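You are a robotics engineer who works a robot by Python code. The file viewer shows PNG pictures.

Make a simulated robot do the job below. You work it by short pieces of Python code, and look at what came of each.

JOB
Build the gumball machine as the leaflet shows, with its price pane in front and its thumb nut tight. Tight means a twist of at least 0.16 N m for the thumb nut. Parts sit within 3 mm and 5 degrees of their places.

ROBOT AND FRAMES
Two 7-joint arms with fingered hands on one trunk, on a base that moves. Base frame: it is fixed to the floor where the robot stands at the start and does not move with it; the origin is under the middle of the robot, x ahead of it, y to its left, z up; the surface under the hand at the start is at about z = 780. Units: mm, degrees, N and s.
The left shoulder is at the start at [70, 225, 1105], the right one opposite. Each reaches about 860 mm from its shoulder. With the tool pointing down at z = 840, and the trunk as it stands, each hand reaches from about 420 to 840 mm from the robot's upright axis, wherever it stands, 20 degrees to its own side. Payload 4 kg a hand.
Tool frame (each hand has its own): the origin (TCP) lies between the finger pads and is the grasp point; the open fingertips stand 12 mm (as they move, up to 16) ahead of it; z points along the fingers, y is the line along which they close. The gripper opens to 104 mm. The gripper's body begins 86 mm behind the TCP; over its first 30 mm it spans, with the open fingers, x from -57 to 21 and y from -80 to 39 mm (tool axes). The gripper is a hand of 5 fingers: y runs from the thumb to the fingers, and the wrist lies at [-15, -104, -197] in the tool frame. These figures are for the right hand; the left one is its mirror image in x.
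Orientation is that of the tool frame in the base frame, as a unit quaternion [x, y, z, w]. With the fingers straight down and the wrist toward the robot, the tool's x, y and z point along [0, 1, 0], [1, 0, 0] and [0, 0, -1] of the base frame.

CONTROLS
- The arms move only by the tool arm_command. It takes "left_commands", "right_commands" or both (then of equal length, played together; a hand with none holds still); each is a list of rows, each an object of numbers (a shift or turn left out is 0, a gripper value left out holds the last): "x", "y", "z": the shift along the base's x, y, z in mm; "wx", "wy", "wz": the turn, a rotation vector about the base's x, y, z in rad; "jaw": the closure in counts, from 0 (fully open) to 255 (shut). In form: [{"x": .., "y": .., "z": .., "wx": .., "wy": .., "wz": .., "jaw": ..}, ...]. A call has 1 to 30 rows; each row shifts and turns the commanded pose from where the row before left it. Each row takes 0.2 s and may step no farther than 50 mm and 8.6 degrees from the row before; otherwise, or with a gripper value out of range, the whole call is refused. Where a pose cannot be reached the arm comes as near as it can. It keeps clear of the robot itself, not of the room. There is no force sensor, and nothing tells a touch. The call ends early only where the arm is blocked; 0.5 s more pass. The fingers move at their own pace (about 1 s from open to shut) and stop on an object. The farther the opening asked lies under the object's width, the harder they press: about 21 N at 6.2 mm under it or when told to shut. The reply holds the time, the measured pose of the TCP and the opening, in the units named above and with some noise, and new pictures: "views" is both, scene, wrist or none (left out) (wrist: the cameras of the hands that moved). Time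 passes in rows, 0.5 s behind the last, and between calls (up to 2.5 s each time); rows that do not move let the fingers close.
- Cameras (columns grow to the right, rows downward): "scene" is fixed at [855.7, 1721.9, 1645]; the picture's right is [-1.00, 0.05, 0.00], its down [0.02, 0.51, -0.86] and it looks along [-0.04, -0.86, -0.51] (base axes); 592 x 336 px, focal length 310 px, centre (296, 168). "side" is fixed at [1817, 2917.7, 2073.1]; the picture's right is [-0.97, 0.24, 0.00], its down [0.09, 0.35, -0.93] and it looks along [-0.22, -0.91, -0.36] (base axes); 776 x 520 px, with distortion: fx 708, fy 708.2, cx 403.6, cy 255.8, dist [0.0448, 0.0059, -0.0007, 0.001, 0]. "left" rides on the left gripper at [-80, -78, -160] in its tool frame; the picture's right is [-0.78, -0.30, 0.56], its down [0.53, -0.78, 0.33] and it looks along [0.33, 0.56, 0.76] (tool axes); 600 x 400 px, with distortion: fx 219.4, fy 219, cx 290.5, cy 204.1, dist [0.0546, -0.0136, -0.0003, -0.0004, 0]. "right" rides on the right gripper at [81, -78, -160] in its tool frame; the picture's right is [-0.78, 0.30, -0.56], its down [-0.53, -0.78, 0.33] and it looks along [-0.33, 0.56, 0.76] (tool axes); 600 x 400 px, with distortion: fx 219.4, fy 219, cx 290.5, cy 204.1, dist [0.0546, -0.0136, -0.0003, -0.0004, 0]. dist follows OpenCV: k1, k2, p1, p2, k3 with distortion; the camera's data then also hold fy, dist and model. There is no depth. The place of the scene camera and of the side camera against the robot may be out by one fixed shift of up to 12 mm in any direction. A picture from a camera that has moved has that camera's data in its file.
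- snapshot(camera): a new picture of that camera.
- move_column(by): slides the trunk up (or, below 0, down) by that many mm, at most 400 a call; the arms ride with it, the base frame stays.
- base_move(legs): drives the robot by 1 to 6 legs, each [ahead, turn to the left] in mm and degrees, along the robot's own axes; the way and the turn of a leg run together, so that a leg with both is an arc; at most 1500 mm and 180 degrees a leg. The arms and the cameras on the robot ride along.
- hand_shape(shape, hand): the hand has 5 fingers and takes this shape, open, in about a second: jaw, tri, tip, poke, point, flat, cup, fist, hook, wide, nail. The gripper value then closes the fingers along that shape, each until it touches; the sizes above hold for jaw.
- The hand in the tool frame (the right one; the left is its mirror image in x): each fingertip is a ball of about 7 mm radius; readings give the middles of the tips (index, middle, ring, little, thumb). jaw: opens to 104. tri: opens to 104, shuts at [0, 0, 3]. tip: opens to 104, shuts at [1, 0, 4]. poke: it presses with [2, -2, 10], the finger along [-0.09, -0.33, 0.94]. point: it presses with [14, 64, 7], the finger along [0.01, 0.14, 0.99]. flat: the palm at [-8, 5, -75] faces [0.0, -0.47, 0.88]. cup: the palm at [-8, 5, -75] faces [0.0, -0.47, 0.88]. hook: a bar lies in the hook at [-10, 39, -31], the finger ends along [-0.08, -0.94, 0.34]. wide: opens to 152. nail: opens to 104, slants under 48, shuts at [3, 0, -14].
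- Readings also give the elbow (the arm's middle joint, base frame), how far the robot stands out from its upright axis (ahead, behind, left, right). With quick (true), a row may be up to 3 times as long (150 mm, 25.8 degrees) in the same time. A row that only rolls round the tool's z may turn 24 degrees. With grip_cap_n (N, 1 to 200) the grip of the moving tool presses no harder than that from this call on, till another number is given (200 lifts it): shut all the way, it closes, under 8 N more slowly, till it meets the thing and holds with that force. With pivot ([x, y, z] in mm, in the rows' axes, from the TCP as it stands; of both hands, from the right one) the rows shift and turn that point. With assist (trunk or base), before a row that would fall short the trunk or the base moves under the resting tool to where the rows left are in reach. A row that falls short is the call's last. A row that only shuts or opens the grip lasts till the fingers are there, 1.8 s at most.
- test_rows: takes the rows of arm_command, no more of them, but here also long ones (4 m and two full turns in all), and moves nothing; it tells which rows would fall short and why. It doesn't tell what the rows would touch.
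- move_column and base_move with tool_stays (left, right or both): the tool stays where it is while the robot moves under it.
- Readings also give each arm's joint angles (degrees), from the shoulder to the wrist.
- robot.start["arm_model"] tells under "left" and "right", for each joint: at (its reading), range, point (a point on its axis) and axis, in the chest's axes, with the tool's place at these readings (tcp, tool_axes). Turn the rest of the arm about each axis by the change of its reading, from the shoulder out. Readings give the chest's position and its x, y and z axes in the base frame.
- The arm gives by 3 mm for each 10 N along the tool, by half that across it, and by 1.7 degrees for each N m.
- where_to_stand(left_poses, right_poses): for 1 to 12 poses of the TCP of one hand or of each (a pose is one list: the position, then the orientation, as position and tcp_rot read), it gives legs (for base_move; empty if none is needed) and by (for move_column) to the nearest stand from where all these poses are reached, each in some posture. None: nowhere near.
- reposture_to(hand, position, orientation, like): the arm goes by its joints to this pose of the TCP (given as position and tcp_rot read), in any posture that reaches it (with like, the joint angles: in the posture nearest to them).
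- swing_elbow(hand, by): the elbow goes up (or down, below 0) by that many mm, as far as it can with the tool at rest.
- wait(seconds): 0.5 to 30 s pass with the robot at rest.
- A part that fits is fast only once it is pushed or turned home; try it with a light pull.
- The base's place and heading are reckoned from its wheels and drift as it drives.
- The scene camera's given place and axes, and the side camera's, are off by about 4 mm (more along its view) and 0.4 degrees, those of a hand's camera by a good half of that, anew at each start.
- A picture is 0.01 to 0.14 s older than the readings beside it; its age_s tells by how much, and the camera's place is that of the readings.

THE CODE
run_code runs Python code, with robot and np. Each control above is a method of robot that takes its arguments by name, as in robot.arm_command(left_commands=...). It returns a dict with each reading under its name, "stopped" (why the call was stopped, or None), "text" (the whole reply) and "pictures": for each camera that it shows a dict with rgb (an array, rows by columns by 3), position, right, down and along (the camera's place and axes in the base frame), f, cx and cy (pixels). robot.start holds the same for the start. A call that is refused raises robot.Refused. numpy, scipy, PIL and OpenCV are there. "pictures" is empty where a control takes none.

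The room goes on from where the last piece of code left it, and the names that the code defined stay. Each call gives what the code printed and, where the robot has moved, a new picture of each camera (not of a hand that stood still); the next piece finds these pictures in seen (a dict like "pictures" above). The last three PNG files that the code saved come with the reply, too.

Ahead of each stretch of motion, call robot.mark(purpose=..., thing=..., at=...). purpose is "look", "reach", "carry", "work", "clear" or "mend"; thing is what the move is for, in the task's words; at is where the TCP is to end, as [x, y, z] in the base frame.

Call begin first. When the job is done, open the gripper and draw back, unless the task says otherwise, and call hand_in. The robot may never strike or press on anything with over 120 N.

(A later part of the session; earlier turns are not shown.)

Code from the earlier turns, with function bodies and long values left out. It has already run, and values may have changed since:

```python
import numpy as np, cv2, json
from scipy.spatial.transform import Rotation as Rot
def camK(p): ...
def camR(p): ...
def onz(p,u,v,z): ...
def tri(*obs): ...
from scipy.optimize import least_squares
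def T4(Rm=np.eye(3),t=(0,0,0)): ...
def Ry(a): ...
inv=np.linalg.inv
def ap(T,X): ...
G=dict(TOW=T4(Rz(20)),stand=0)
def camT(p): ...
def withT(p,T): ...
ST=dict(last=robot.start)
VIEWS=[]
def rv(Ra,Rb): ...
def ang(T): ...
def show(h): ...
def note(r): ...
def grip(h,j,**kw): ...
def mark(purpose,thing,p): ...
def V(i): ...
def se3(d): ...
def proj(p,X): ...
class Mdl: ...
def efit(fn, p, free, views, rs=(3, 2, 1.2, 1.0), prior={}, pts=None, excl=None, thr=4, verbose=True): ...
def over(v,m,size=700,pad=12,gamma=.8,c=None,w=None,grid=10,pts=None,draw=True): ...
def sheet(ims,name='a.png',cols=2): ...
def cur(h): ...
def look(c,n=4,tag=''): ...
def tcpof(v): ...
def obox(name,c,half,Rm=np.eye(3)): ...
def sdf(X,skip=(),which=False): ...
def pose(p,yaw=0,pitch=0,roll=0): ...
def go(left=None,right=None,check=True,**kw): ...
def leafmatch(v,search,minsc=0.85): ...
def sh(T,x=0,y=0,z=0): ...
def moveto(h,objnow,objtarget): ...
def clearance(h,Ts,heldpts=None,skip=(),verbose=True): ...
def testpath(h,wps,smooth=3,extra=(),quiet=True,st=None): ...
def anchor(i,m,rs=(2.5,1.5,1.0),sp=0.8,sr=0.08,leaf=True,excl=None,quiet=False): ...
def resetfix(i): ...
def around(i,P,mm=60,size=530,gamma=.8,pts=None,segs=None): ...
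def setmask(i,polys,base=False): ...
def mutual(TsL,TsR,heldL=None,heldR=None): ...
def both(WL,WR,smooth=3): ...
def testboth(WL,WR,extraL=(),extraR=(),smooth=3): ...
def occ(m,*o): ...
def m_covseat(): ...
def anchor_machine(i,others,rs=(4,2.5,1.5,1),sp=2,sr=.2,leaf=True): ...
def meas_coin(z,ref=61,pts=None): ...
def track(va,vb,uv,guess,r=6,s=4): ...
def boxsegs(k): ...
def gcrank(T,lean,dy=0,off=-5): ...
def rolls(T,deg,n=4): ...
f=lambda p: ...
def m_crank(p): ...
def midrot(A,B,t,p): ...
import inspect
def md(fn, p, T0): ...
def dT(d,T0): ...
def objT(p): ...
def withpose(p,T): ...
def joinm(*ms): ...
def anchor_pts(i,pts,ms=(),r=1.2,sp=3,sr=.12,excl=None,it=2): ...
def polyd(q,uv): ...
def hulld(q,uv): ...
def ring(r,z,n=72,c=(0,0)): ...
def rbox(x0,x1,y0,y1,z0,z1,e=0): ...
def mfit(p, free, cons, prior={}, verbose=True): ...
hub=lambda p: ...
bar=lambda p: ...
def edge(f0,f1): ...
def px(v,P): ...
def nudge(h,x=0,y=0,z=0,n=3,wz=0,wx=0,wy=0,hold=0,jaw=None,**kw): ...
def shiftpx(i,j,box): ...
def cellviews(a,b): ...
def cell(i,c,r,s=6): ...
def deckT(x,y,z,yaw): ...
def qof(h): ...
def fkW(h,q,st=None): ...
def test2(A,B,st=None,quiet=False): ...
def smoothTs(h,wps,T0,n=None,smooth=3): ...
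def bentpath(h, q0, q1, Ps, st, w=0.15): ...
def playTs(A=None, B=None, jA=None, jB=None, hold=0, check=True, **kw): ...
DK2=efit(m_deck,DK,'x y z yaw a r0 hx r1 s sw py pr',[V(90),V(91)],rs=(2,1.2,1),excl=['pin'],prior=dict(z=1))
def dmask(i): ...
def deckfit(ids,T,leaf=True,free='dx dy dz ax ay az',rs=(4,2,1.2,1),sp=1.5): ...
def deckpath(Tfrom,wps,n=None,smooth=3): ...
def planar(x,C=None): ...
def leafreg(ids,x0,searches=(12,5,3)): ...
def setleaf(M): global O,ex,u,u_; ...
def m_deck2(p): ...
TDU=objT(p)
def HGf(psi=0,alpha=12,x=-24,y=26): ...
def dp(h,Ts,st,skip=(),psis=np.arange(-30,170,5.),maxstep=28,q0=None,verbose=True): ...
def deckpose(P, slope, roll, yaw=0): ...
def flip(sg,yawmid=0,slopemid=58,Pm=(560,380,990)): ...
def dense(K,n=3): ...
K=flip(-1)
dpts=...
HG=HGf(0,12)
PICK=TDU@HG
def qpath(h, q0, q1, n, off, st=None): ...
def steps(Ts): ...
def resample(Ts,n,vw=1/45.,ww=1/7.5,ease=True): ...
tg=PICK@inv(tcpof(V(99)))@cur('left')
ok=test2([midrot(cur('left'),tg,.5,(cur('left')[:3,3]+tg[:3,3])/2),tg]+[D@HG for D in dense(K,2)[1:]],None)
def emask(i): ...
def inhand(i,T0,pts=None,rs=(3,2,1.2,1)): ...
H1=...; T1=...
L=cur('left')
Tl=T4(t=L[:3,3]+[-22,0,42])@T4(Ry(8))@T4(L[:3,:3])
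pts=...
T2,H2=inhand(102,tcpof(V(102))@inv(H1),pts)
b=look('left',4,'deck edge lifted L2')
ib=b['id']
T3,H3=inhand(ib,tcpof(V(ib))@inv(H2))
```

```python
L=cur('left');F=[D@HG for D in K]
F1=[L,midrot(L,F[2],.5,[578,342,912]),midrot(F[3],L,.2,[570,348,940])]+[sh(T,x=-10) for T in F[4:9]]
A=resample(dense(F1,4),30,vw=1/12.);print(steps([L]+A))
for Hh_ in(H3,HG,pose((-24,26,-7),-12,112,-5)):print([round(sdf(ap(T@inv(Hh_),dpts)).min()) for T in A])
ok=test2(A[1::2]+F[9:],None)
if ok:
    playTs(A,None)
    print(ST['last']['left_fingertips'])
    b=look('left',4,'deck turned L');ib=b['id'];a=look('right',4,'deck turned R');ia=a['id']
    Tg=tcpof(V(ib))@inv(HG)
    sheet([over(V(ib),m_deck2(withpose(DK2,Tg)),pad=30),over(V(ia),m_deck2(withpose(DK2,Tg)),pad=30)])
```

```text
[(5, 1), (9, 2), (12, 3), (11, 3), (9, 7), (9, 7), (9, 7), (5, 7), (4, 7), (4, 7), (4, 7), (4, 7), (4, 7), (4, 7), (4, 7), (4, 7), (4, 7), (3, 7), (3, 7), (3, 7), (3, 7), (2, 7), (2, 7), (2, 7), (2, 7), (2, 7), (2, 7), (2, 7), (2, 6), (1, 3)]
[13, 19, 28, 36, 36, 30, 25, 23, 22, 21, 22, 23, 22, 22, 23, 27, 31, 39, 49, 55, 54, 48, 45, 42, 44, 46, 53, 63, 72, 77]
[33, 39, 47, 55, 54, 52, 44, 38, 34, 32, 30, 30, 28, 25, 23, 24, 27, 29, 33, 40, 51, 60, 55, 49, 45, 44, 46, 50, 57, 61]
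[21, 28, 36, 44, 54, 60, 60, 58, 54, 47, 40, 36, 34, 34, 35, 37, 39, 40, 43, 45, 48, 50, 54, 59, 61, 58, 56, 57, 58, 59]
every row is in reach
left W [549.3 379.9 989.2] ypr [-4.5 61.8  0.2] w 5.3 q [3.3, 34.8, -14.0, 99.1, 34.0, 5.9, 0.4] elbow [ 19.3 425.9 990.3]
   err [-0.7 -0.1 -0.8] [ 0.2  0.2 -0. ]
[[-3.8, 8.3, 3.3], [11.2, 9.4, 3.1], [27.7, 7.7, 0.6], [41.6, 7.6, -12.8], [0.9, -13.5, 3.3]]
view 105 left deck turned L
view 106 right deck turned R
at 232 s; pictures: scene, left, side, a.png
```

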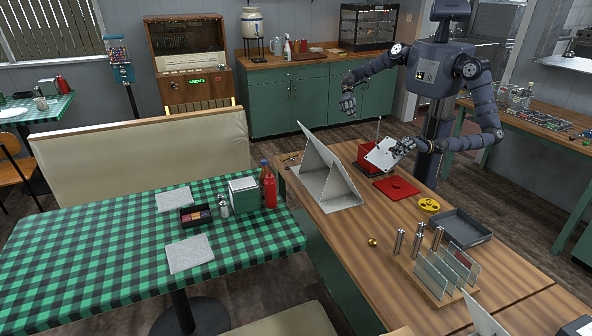

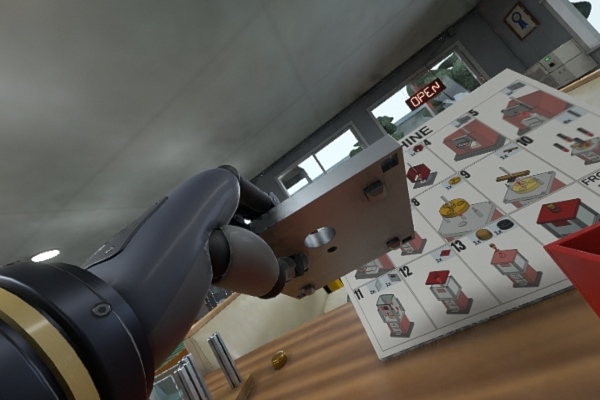

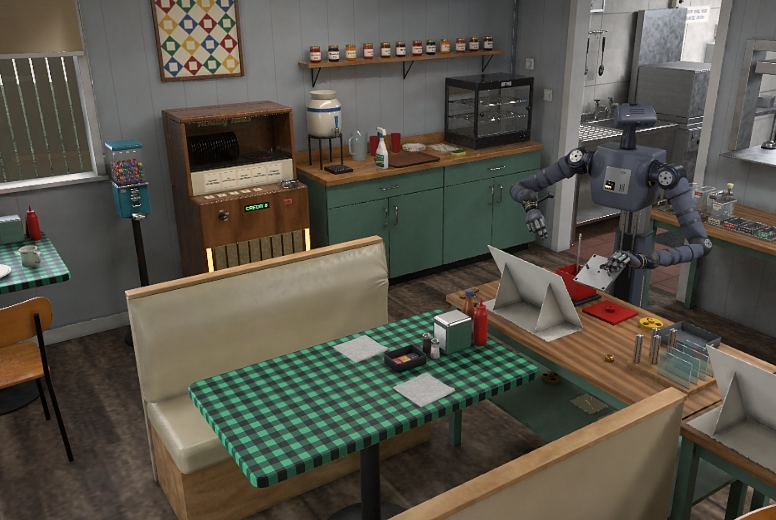

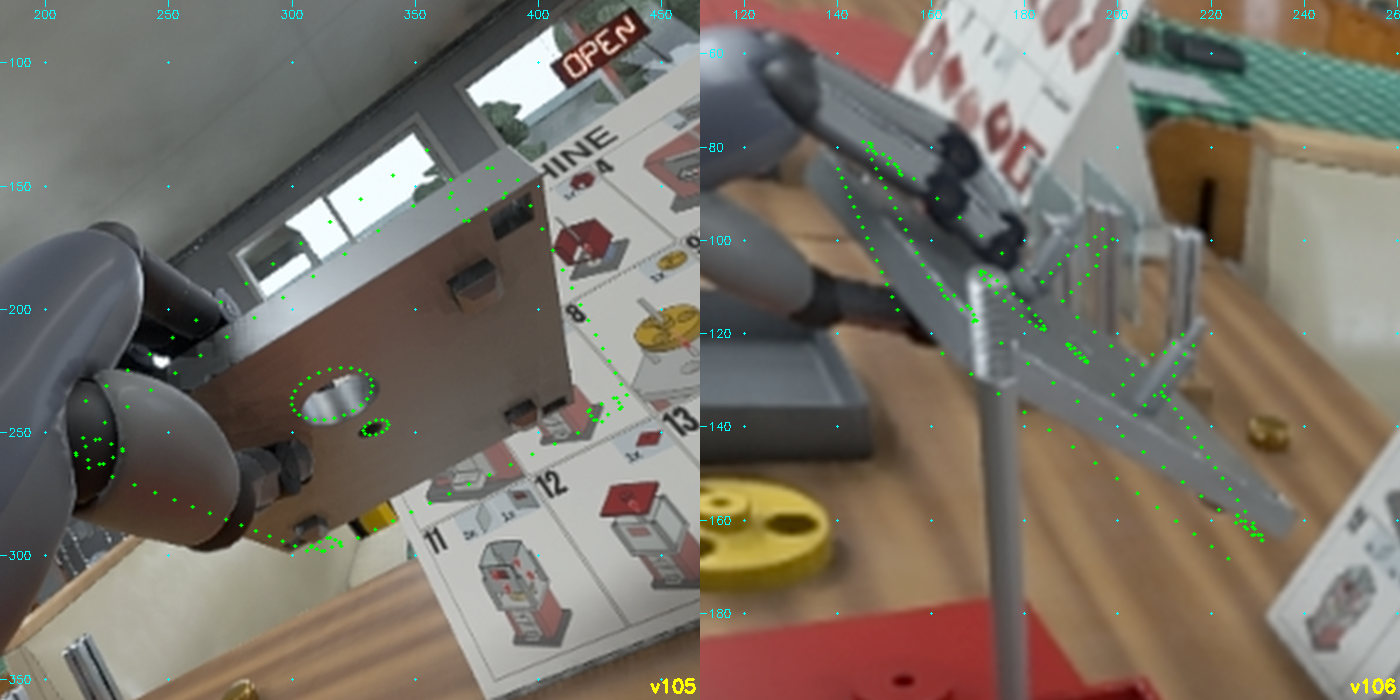

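```python
anchor(105,[],rs=(2,),sp=1.5,sr=.1)
pts=[([-66,-66,-14],(389.5,163)),([66,-66,-14],(406.5,238.5)),([0,0,-14],(332,249)),([-29,0,-14],(319,237)),([-75,-75,-14],(402.5,146.5)),([75,-75,-14],(414,237)),([-75,-75,0],(387.5,134.5))]
T4_,H4=inhand(105,tcpof(V(105))@inv(H3),pts);print(Rot.from_matrix(T4_[:3,:3]).as_euler('ZYX',degrees=True),T4_[:3,3])
print('rod top',tri([V(96),V(97),V(103)],[(174.8,303.5),(407.8,307.6),(172.5,107)]) if True else '')
sheet([around(96,[494.2,174.3,1072],14,pts=[[494.2,174.3,1072]]),around(97,[494.2,174.3,1072],14,pts=[[494.2,174.3,1072]]),around(98,[494.2,174.3,1062],24,pts=[[494.2,174.3,1072],[494.2,174.3,1050]]),over(V(105),m_deck2(withpose(DK2,T4_)),size=530)],cols=2)
```

```text
anchor 105 n [] 282 shift W [0.48, 0.9, 0.02] rot [-0.04, -0.04, -0.05] med 0.01
dx=1.62(0.27) dy=3.74(0.06) dz=-3.14(0.07) ax=4.83(0.07) ay=1.35(0.08) az=2.78(0.08)
   n/medres: [(105, 109, 0.12)]
   TCP in deck [-25.4  25.2  -5.7] ypr [-8.3 95.2  4. ] vs plan [ 4.5  6.5 -8. ]
[ 5.5 33.6  1.6] [576.  358.  979.2]
Traceback (most recent call last):
  File "code224", line 4, in <module>
    print('rod top',tri([V(96),V(97),V(103)],[(174.8,303.5),(407.8,307.6),(172.5,107)]) if True else '')
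                    ~~~^^^^^^^^^^^^^^^^^^^^^^^^^^^^^^^^^^^^^^^^^^^^^^^^^^^^^^^^^^^^^^^^
  File "code2", line 19, in tri
    o,r=ray(p,u,v);M=np.eye(3)-np.outer(r,r);A+=M;b+=M@o;rs.append((o,r))
        ~~~^^^^^^^
TypeError: 'numpy.ndarray' object is not callable
at 232 s; pictures: none, as the robot has not moved
```

```python
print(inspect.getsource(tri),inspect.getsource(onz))
def ray(p,u,v):
    Kc,d=camK(p);xy=cv2.undistortPointsIter(np.array([[[u,v]]],float),Kc,np.array(d,float),None,None,(3,50,1e-9))[0,0]
    r=camR(p).T@np.r_[xy,1];return np.array(p['position'],float),r/np.linalg.norm(r)
o,r=ray(V(96),50,350);print(px(V(96),o+300*r))
# guard: list helper functions whose globals are no longer callable
import types
FUN={k:v for k,v in globals().items() if isinstance(v,types.FunctionType)}
import builtins
for k,f in FUN.items():
    try: src=inspect.getsource(f)
    except: continue
    for n in set(f.__code__.co_names):
        if n in globals() and not callable(globals()[n]) and __import__('re').search(r'(?<![\w.])'+n+r'\(',src): print('broken',k,n)
sheet([around(96,[494.2,174.3,1072],14,pts=[[494.2,174.3,1072]]),around(97,[494.2,174.3,1072],14,pts=[[494.2,174.3,1072]]),around(98,[494.2,174.3,1062],24,pts=[[494.2,174.3,1072],[494.2,174.3,1050]]),over(V(105),m_deck2(withpose(DK2,T4_)),size=530)],cols=2)
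```

```text
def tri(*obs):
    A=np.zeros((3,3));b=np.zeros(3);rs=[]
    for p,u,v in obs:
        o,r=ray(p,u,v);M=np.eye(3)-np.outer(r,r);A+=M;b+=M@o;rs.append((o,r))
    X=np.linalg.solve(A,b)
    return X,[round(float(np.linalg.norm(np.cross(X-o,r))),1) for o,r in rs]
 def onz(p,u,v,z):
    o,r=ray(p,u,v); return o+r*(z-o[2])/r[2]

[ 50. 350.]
at 232 s; pictures: a.png
```

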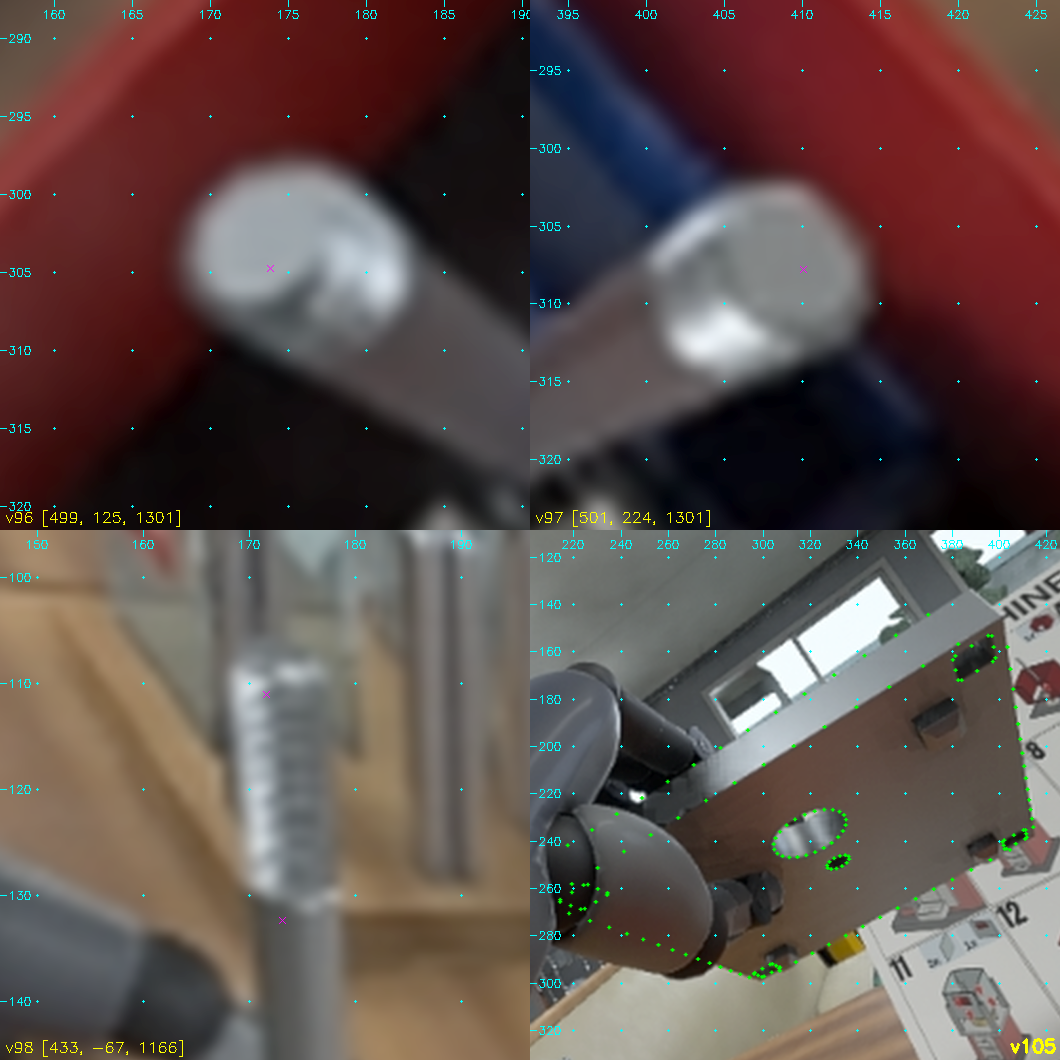

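```python
RT,e_=tri((V(96),173.3,302.7),(V(97),409.5,307),(V(98),172.6,107));print(RT,e_)
obox('rod',(494.3,174.3,935),(4.5,4.5,141))
DZ=RT[2]+14
D_a=deckT(505,340,1060,3)@T4(Ry(12));D_b=deckT(494.3,280,DZ+16,0)
W=[(D_a@H4,18,None,3.2),(D_b@H4,16,None,3.2)]
ok,Ts=testpath('left',W,extra=[deckT(494.3,174.3,DZ+14,0)@H4,deckT(494.3,174.3,1000,0)@H4],quiet=False)
print([round(sdf(ap(T@inv(H4),dpts)).min()) for T in Ts]);clearance('left',Ts)
if ok:
    mark('carry','deck',deckT(494.3,174.3,1000,0)@H4)
    go(left=W)
    b=look('left',4,'deck level L');ib=b['id'];a=look('right',4,'deck level R');ia=a['id']
    anchor(ib,[],rs=(2,),sp=1.5,sr=.1)
    T5,H5=inhand(ib,tcpof(V(ib))@inv(H4),rs=(6,4,2,1.2,1));print(Rot.from_matrix(T5[:3,:3]).as_euler('ZYX',degrees=True),T5[:3,3])
    sheet([over(V(ib),m_deck2(withpose(DK2,T5)),pad=30),over(V(ia),m_deck2(withpose(DK2,T5)),pad=30)])
```

```text
[ 495.1  175.  1075.7] [0.1, 0.2, 0.3]
left every row is in reach
[74, 75, 78, 83, 89, 90, 89, 87, 84, 76, 64, 51, 39, 32, 31]
hand [110, 112, 115, 121, 126, 131, 136, 142, 145, 145, 141, 138, 135, 133, 131]
held [0, 0, 0, 0, 0, 0, 0, 0, 0, 0, 0, 0, 0, 0, 0]
left W [ 470.9  305.4 1100.8] ypr [-8.4 95.1  3.8] w 5.3 q [-4.7, 32.1, -15.9, 108.6, 28.0, 38.7, -3.6] elbow [-16.7 404.6 981.8]
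   err [2.  0.2 0.8] [-0.1  0.2 -0.1] rows 14
view 107 left deck level L
view 108 right deck level R
anchor 107 n [] 142 shift W [0.26, 0.61, -0.78] rot [-0.06, -0.02, -0.01] med 0.01
dx=-0.81(0.30) dy=-0.41(0.07) dz=-0.22(0.14) ax=0.15(0.09) ay=0.30(0.07) az=-1.38(0.07)
   n/medres: [(107, 110, 0.2)]
   TCP in deck [-25.2  25.   -5.6] ypr [-6.9 95.5  3.9] vs plan [ 4.3  6.2 -6.6]
[-1.5  0.5 -0. ] [ 495.8  280.5 1105.3]
at 235 s; pictures: scene, left, side, a.png
```

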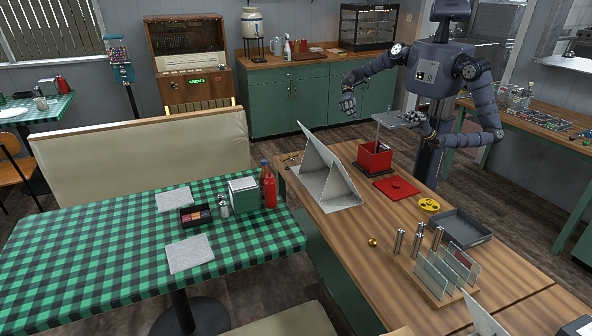

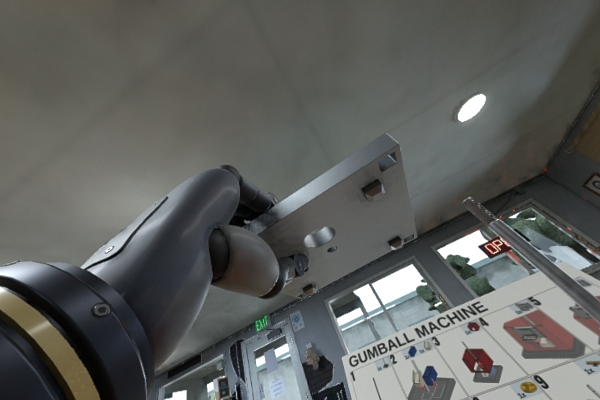

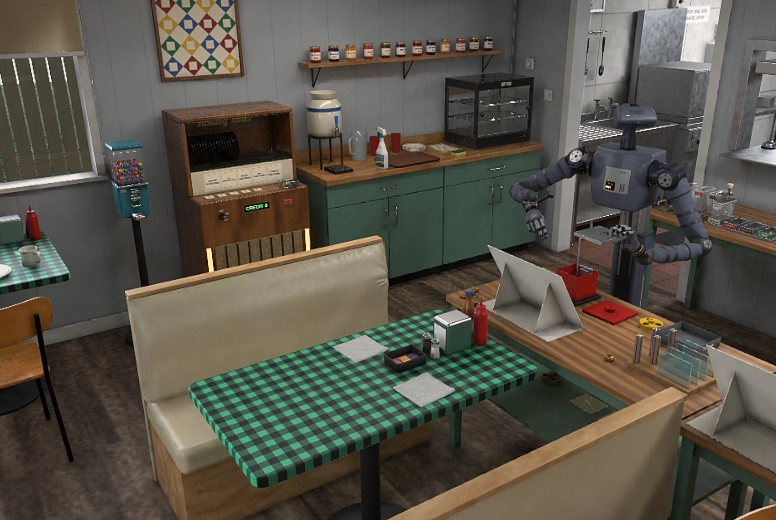

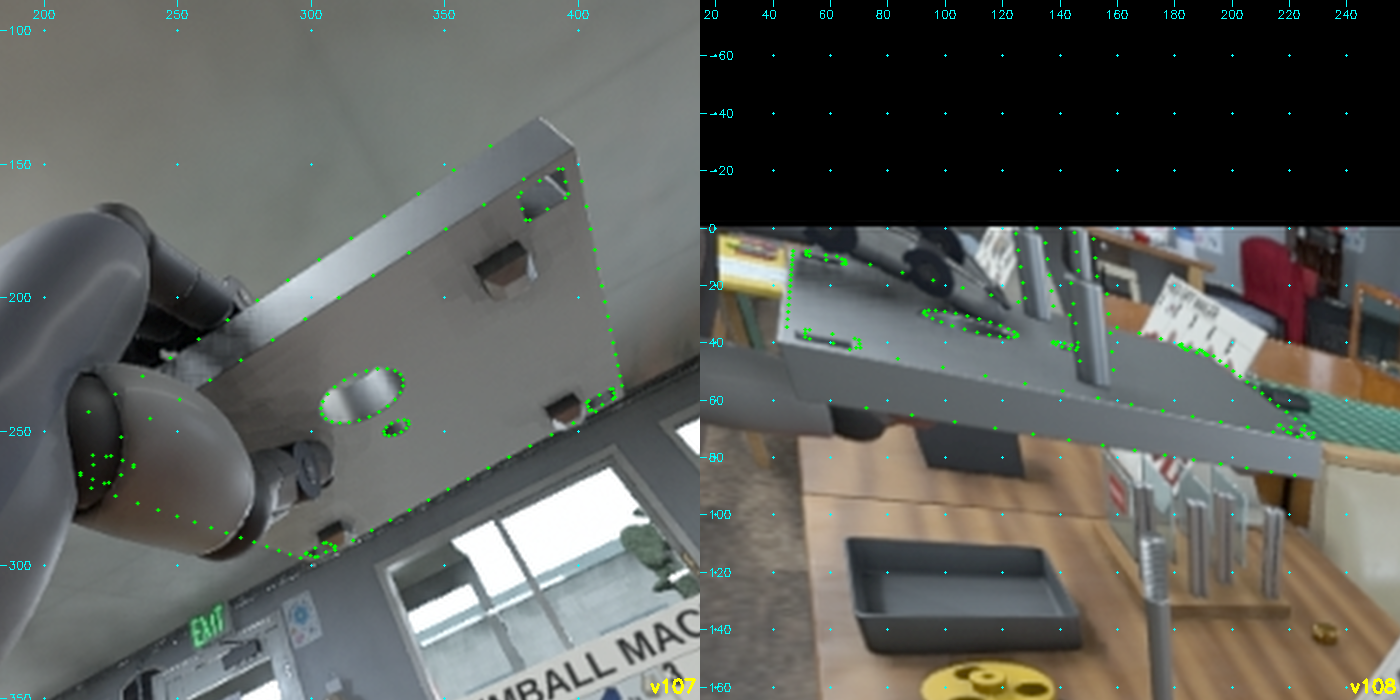

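```python
t1=moveto('left',T5,deckT(RT[0],RT[1]+12,DZ+12,-.1));t2=moveto('left',T5,deckT(RT[0],RT[1],DZ+5,-.1))
go(left=[(t1,18,None),(t2,7,None)])
b=look('left',6,'deck over rod L');ib=b['id'];a=look('right',6,'deck over rod R');ia=a['id']
anchor(ib,[],rs=(2,),sp=1.5,sr=.1)
T6,H6=inhand(ib,tcpof(V(ib))@inv(H5),rs=(2,1.2,1));print(Rot.from_matrix(T6[:3,:3]).as_euler('ZYX',degrees=True),T6[:3,3])
setmask(ia,[[(0,0),(300,0),(300,140),(0,140)]],base=True);anchor_machine(ia,[m_deck2(withpose(DK2,T6))])
def m_rod(p):
    m=Mdl();m.T=T4(t=(p['x'],p['y'],p['z']));m.sil((0,0,-21),(0,0,0),p['r'],6,'thread');m.circ((0,0,0),p['r'],12,tag='top');m.sil((p.get('bx',0)*.1,p.get('by',0)*.1,-26),(p.get('bx',0)*.5,p.get('by',0)*.5,-140),4,16,'shank');m.cyl(0,0,p['r'],-200,0);return m.fin()
ROD=dict(x=RT[0],y=RT[1],z=RT[2],r=4.1,bx=-1,by=-.7)
mm=joinm(m_deck2(withpose(DK2,T6)),m_rod(ROD))
sheet([over(V(ib),mm,c=(340,258),w=60),over(V(ia),mm,c=(165,100),w=260),over(V(ib),mm,c=(340,258),w=60,draw=False),over(V(ib),mm,c=(380,260),w=280)])
```

```text
left W [ 468.9  198.7 1088.6] ypr [-7.3 95.7  4.3] w 5.4 q [-5.5, 19.2, -24.9, 110.7, 22.5, 35.9, -16.0] elbow [ -7.4 332.8 946.1]
   err [-0.8 -0.6 -1.4] [ 0.3 -0.2 -0.3] rows 10
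view 109 left deck over rod L
view 110 right deck over rod R
anchor 109 n [] 133 shift W [0.34, 0.78, 0.12] rot [-0.04, -0.06, -0.01] med 0.01
dx=0.40(0.28) dy=0.01(0.07) dz=-0.03(0.14) ax=-0.11(0.10) ay=0.18(0.09) az=0.32(0.08)
   n/medres: [(109, 108, 0.21)]
   TCP in deck [-25.5  25.1  -5.6] ypr [-7.2 95.7  4. ] vs plan [ 4.4  6.  -6.9]
[-0.1 -0.   0.2] [ 494.6  174.5 1094.2]
anchor 110 n [117, 20] 303 shift W [2.01, 2.62, 1.05] rot [-0.23, -0.0, -0.01] med 0.02
at 238 s; pictures: scene, left, side, a.png
```

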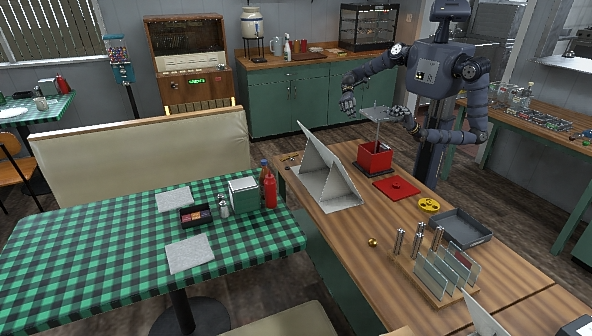

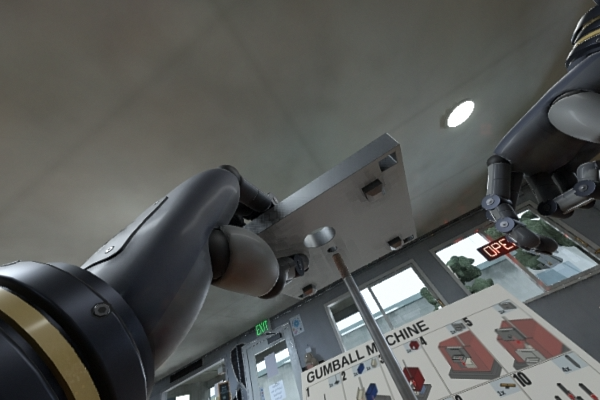

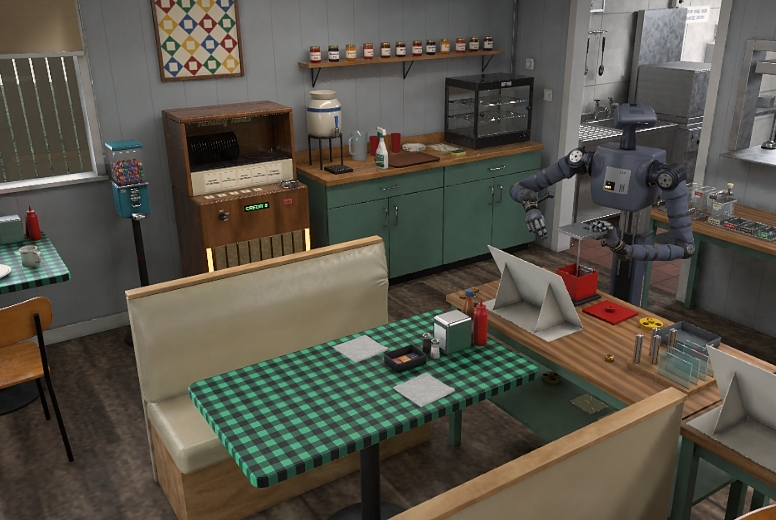

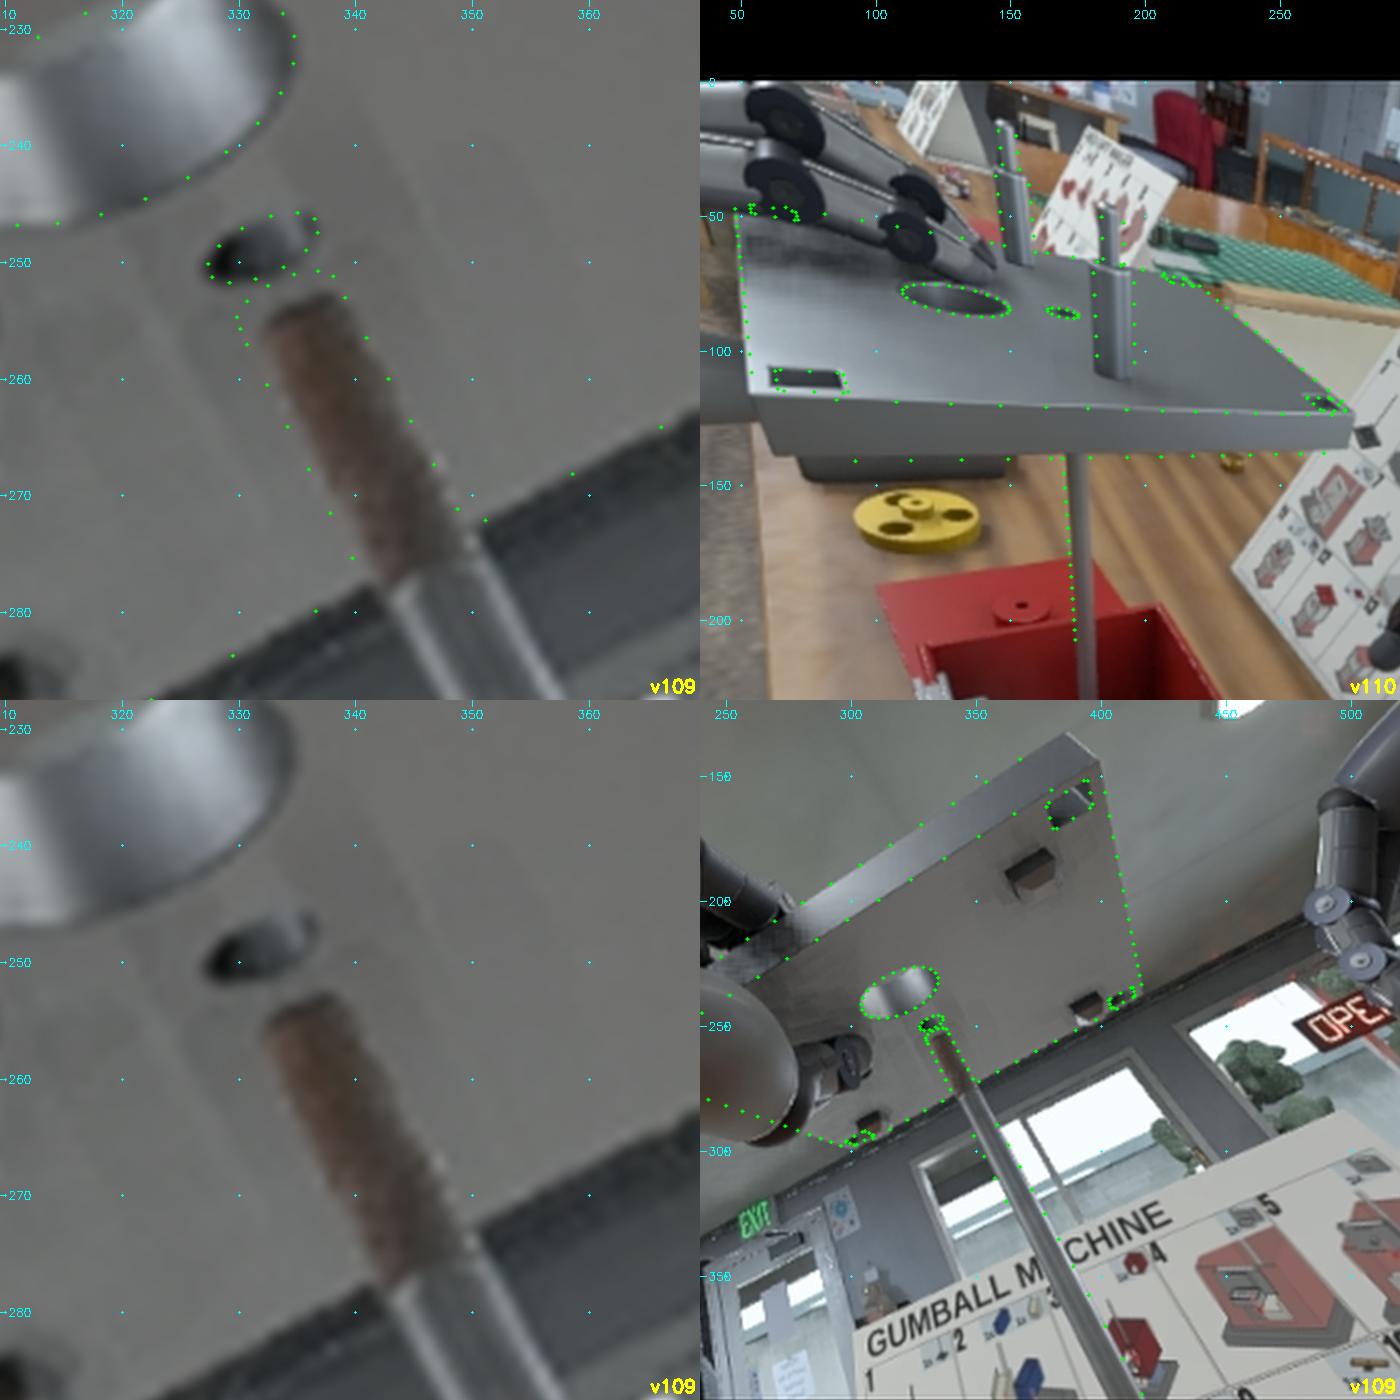

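```python
setmask(110,[[(0,0),(150,0),(148,72),(100,62),(0,45)]],base=True)
dm=m_deck2(withpose(DK2,T6))
anchor(110,dm,rs=(2.5,1.5,1),sp=3,sr=.05,leaf=False,excl=['pin'])
rr=efit(lambda p:occ(m_rod(p),dm),dict(ROD,bx=0,by=0),'x y z r',[V(109),V(110)],rs=(2.5,1.5,1),prior=dict(z=2))
print('rod - hole',np.array([rr['x'],rr['y'],rr['z']])-ap(T6,[0,0,-14]))
rr2=efit(lambda p:occ(m_rod(p),dm),rr,'x y z r bx by',[V(109),V(110)],rs=(1.5,1),prior=dict(z=2,bx=1.5,by=1.5))
print('rod - hole',np.array([rr2['x'],rr2['y'],rr2['z']])-ap(T6,[0,0,-14]))
mm=joinm(dm,m_rod(rr2))
sheet([over(V(109),mm,c=(340,262),w=50),over(V(110),mm,c=(175,120),w=160)])
```

```text
anchor 110 n [138] 0 shift W [0.96, -0.93, 0.42] rot [0.01, 0.01, -0.23] med 0.24
x=496.71(0.10) y=174.80(0.07) z=1077.10(0.24) r=3.32(0.13)
   n/medres: [(109, 35, 0.23), (110, 31, 0.19)]
rod - hole [ 2.1  0.2 -3.1]
x=496.61(0.30) y=174.87(0.12) z=1077.07(0.27) r=3.31(0.11) bx=0.28(0.86) by=-0.42(0.53)
   n/medres: [(109, 36, 0.22), (110, 31, 0.18)]
rod - hole [ 2.   0.3 -3.1]
at 238 s; pictures: a.png
```

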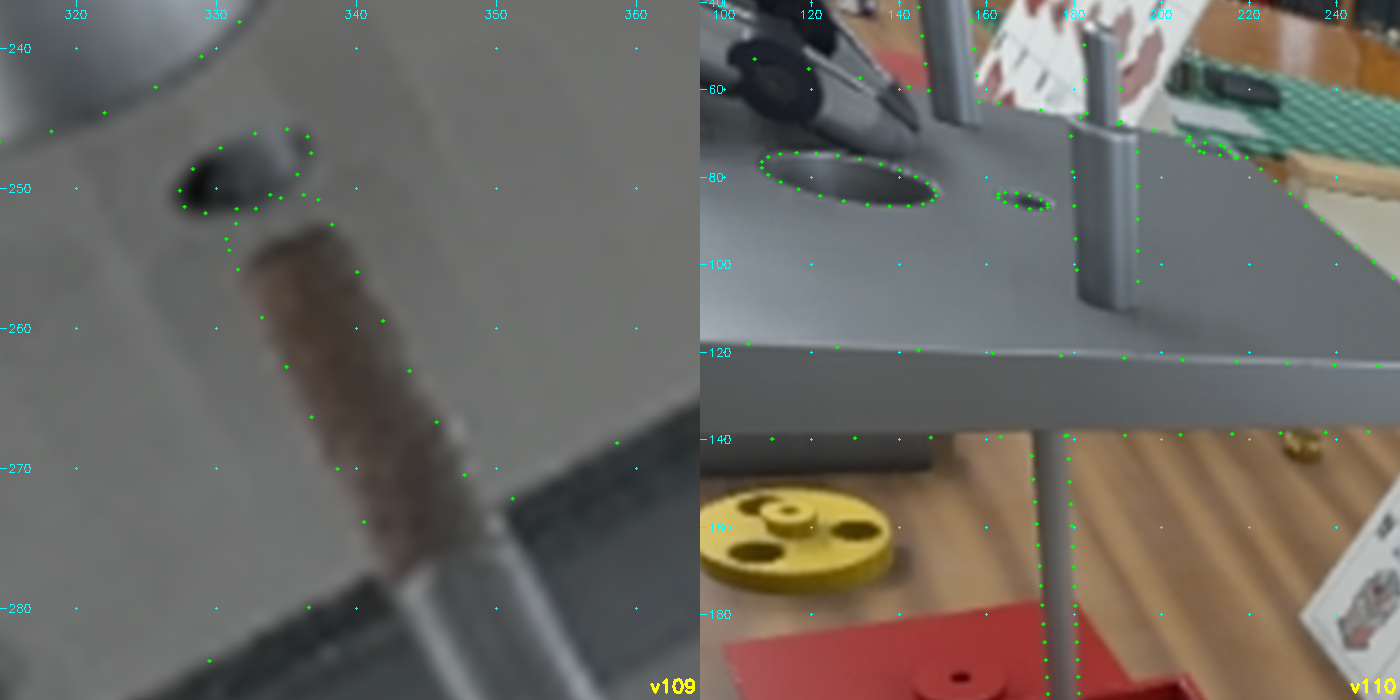

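```python
nudge('left',x=2.0,y=.3,z=-2,n=2)
b=look('left',6,'deck at tip L');ib=b['id'];a=look('right',6,'deck at tip R');ia=a['id']
T7=sh(T6,x=2,y=.3,z=-2);dm=m_deck2(withpose(DK2,T7));emask(ib);setmask(ia,[[(0,0),(150,0),(148,74),(100,64),(0,47)]],base=True)
VIEWS[ia]['fix']=inv(camT(V(ia)))@camT(V(110)) if False else VIEWS[ia]['fix']
def setcam(i,T): VIEWS[i]['fix']=VIEWS[i].get('fix',np.eye(4))@inv(camT(V(i)))@T
setcam(ia,camT(V(110)));setcam(ib,T7@inv(T6)@camT(V(109)))
anchor(ia,dm,rs=(2.5,1.5,1),sp=3,sr=.02,leaf=False,excl=['pin']);anchor(ib,dm,rs=(1.5,1),sp=1,sr=.05,leaf=False,excl=['pin','post'])
rr=efit(lambda p:occ(m_rod(p),dm),dict(rr,z=1074.5),'x y r',[V(ib),V(ia)],rs=(2.5,1.5,1),excl=['top'])
print('rod - hole',np.array([rr['x'],rr['y'],rr['z']])-ap(T7,[0,0,-14]))
mm=joinm(dm,m_rod(rr))
sheet([over(V(ib),mm,c=(338,258),w=40),over(V(ia),mm,c=(175,120),w=160)])
```

```text
left W [ 469.9  199.3 1086. ] ypr [-6.9 95.5  4.3] w 5.4 q [-5.6, 18.8, -24.7, 110.4, 22.4, 35.9, -16.4] elbow [-12.1 335.3 948.4]
view 111 left deck at tip L
view 112 right deck at tip R
anchor 112 n [137] 0 shift W [0.17, 0.26, 4.65] rot [-0.85, -0.01, -0.0] med 0.32
anchor 111 n [88] 0 shift W [-2.7, 2.29, -0.92] rot [0.31, 0.54, -0.04] med 0.28
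x=496.81(0.10) y=174.83(0.07) r=3.47(0.11)
   n/medres: [(111, 31, 0.21), (112, 30, 0.19)]
rod - hole [ 0.2 -0.1 -3.7]
at 238 s; pictures: scene, side, a.png
```

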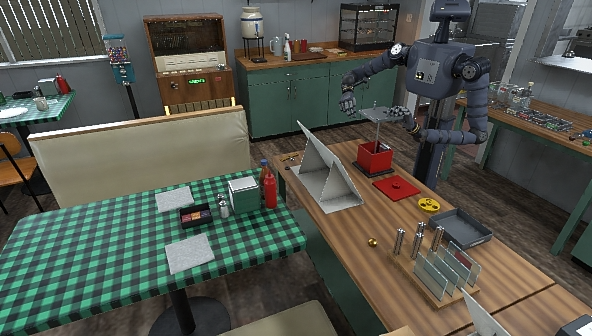

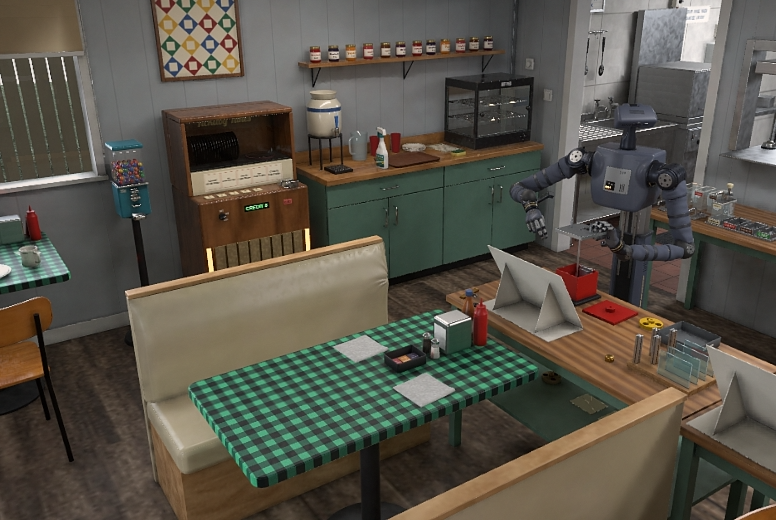

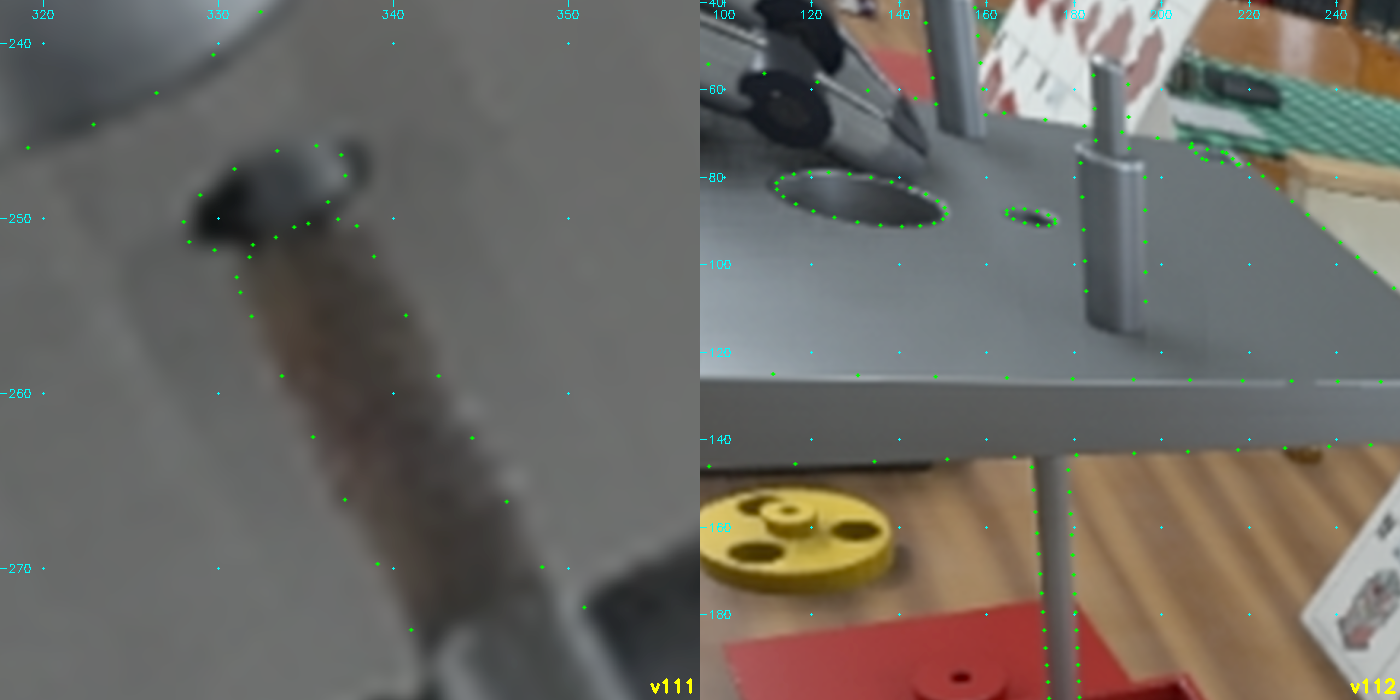

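```python
print(ST['last']['left_fingertips'])
setcam(112,camT(V(110)));setcam(111,sh(camT(V(109)),x=2,y=.3,z=-2))
anchor(111,[],rs=(2,),sp=1,sr=.1)
print('left cam moved',camT(V(111))[:3,3]-camT(V(109))[:3,3])
p=efit(m_deck2,withpose(DK2,T7),'dx dy dz ax ay az',[V(111),V(112)],rs=(5,3,2,1.2,1),excl=['pin']);T7=objT(p);dm=m_deck2(p)
print(Rot.from_matrix(T7[:3,:3]).as_euler('ZYX',degrees=True),T7[:3,3])
anchor(112,dm,rs=(1.2,1),sp=1,sr=.02,leaf=False,excl=['pin']);anchor(111,dm,rs=(1.2,1),sp=1,sr=.02,leaf=False,excl=['pin','post'])
rr=efit(lambda p:occ(m_rod(p),dm),dict(rr,z=1074.5),'x y r',[V(111),V(112)],rs=(2.5,1.5,1),excl=['top'])
print('rod - hole',np.array([rr['x'],rr['y'],rr['z']])-ap(T7,[0,0,-14]))
mm=joinm(dm,m_rod(rr))
sheet([over(V(111),mm,c=(338,258),w=40),over(V(112),mm,c=(165,120),w=240),over(V(111),mm,c=(350,220),w=200)])
```

```text
[[-6.1, 8.6, 4.7], [11.2, 9.4, 3.1], [28.1, 8.3, 0.2], [42.2, 8.2, -12.6], [-0.4, -13.5, 2.9]]
anchor 111 n [] 0 shift W [0.0, 0.0, 0.0] rot [0.0, 0.0, 0.0] med 0.0
left cam moved [ 2.   0.3 -2. ]
dx=-1.09(0.06) dy=-1.39(0.07) dz=-0.77(0.05) ax=0.89(0.07) ay=-0.60(0.05) az=-0.22(0.05)
   n/medres: [(111, 113, 0.26), (112, 144, 0.37)]
[-0.3 -0.6  1.1] [ 495.5  173.4 1091.4]
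anchor 112 n [143] 0 shift W [-0.07, -0.09, 0.1] rot [0.01, 0.02, 0.0] med 0.31
anchor 111 n [113] 0 shift W [-0.57, 0.07, -0.35] rot [-0.0, 0.0, 0.01] med 0.19
x=496.69(0.09) y=174.16(0.07) r=3.43(0.13)
   n/medres: [(111, 32, 0.21), (112, 30, 0.14)]
rod - hole [ 1.   0.5 -2.9]
at 238 s; pictures: a.png
```

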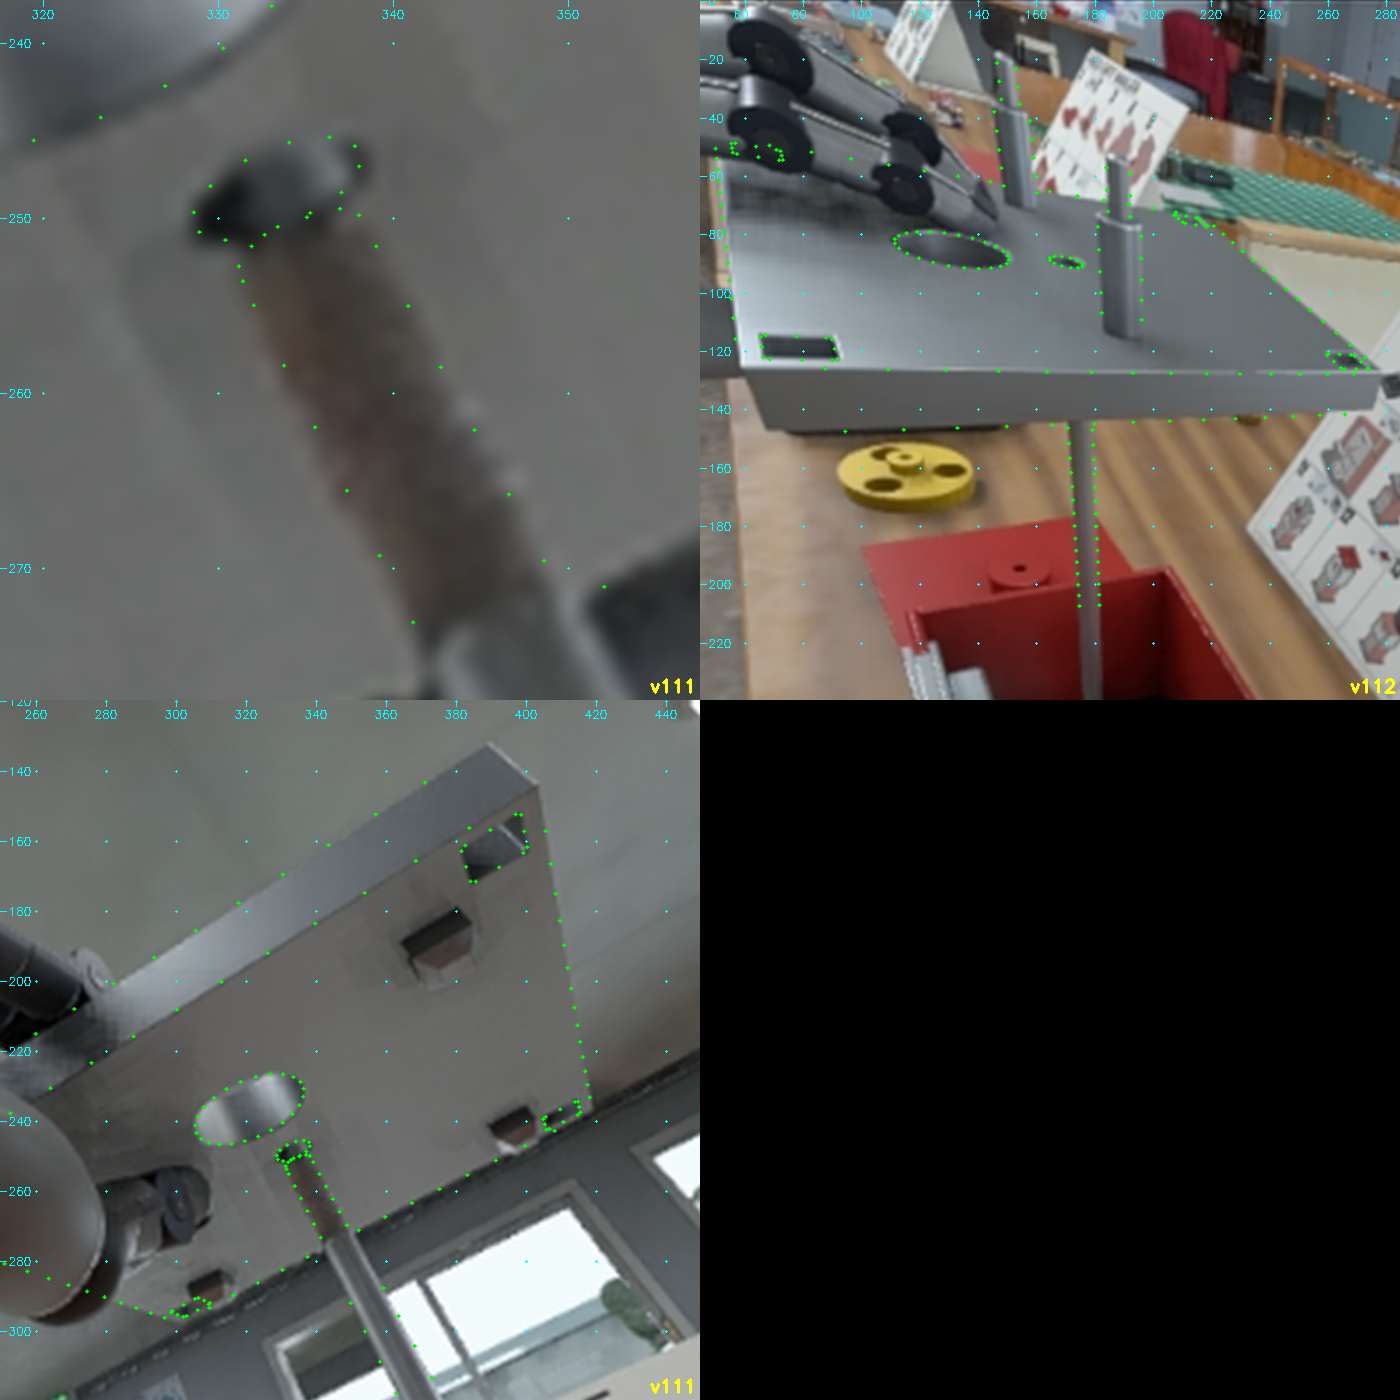

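```python
def anchor_leaf(i,se=10,sp=1.5,sr=.15):
    v=V(i);X,uv=leafmatch(v,se)
    if len(X)<8: print('no leaflet');return
    so=least_squares(lambda x:np.r_[(proj(withT(v,camT(v)@se3(x)),X)-uv).ravel()/.4*min(1,np.sqrt(20/len(X))),x[:3]/sp,x[3:]/sr],np.zeros(6),loss='cauchy',f_scale=2)
    setcam(i,camT(v)@se3(so.x));print('leaf',i,len(X),(camT(v)[:3,:3]@so.x[:3]).round(2).tolist(),so.x[3:].round(2).tolist())
def rod_vs_deck(il,ir,T,zt=1074.5):
    p=efit(m_deck2,withpose(DK2,T),'dx dy dz ax ay az',[V(il),V(ir)],rs=(5,3,2,1.2,1),excl=['pin']);T=objT(p);dm=m_deck2(p)
    print('deck',Rot.from_matrix(T[:3,:3]).as_euler('ZYX',degrees=True),T[:3,3])
    anchor(ir,dm,rs=(1.2,1),sp=1,sr=.02,leaf=False,excl=['pin']);anchor(il,dm,rs=(1.2,1),sp=1,sr=.02,leaf=False,excl=['pin','post'])
    r_=efit(lambda p:occ(m_rod(p),dm),dict(rr,z=zt),'x y r',[V(il),V(ir)],rs=(2.5,1.5,1),excl=['top'])
    d=np.array([r_['x'],r_['y'],r_['z']])-ap(T,[0,0,-14]);print('rod - hole',d);return T,d,joinm(dm,m_rod(r_))
resetfix(111);anchor_leaf(111);setcam(112,camT(V(110)))
T7,d,mm=rod_vs_deck(111,112,T7)
if np.abs(d[:2]).max()<1.8:
    Rm=G['TOW'][:3,:3];rows=[Rm@np.array(k) for k in([d[0],d[1],0],[0,0,-1.5],[0,0,-3],[0,0,-3.5],[0,0,-4])]
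    r=note(robot.arm_command(left_commands=[dict(x=float(k[0]),y=float(k[1]),z=float(k[2])) for k in rows]));show('left');print(r['left_fingertips'])
    b=look('left',6,'deck on tip L');ib=b['id'];a=look('right',6,'deck on tip R');ia=a['id']
    emask(ib);setmask(ia,[[(0,0),(150,0),(150,84),(100,74),(0,57)]],base=True);anchor_leaf(ib);setcam(ia,camT(V(110)))
    T8,d,mm=rod_vs_deck(ib,ia,sh(T7,x=d[0],y=d[1],z=-12))
    sheet([over(V(ib),mm,c=(338,258),w=50,draw=False),over(V(ia),mm,c=(165,120),w=240)])
```

```text
leaf 111 126 [0.16, 0.78, 0.31] [-0.0, -0.06, 0.04]
dx=-0.07(0.05) dy=0.28(0.06) dz=-0.12(0.05) ax=-0.03(0.06) ay=0.08(0.05) az=0.29(0.05)
   n/medres: [(111, 113, 0.24), (112, 144, 0.31)]
deck [-0.  -0.5  1.1] [ 495.4  173.7 1091.3]
anchor 112 n [142] 0 shift W [-0.0, -0.06, 0.08] rot [0.01, -0.0, -0.01] med 0.25
anchor 111 n [112] 0 shift W [0.27, 0.02, 0.02] rot [-0.0, 0.01, -0.01] med 0.2
x=496.80(0.09) y=174.83(0.06) r=3.42(0.11)
   n/medres: [(111, 32, 0.16), (112, 30, 0.13)]
rod - hole [ 1.2  0.8 -2.8]
left W [ 471.2  200.  1074.9] ypr [-6.8 95.5  4.5] w 4.9 q [-5.4, 18.9, -25.3, 108.2, 21.9, 37.9, -15.9] elbow [-10.3 331.8 946.6]
[[-6.6, 9.0, 4.4], [11.2, 9.4, 3.1], [28.4, 7.8, 0.8], [42.2, 8.2, -12.6], [-0.4, -13.5, 2.9]]
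view 113 left deck on tip L
view 114 right deck on tip R
leaf 113 145 [0.31, 0.41, 0.37] [-0.06, -0.09, -0.07]
dx=0.76(0.06) dy=0.28(0.06) dz=1.15(0.05) ax=-1.14(0.06) ay=1.42(0.05) az=1.07(0.05)
   n/medres: [(113, 110, 0.25), (114, 142, 0.33)]
deck [ 1.   0.9 -0.1] [ 497.4  174.8 1080.5]
anchor 114 n [143] 0 shift W [-0.01, -0.08, -0.01] rot [0.0, 0.0, -0.0] med 0.31
anchor 113 n [110] 0 shift W [0.08, -0.02, 0.07] rot [-0.01, 0.0, -0.0] med 0.22
x=496.74(0.10) y=174.71(0.07) r=3.54(0.14)
   n/medres: [(113, 30, 0.14), (114, 26, 0.17)]
rod - hole [-0.5 -0.1  8. ]
at 240 s; pictures: scene, left, side, a.png
```

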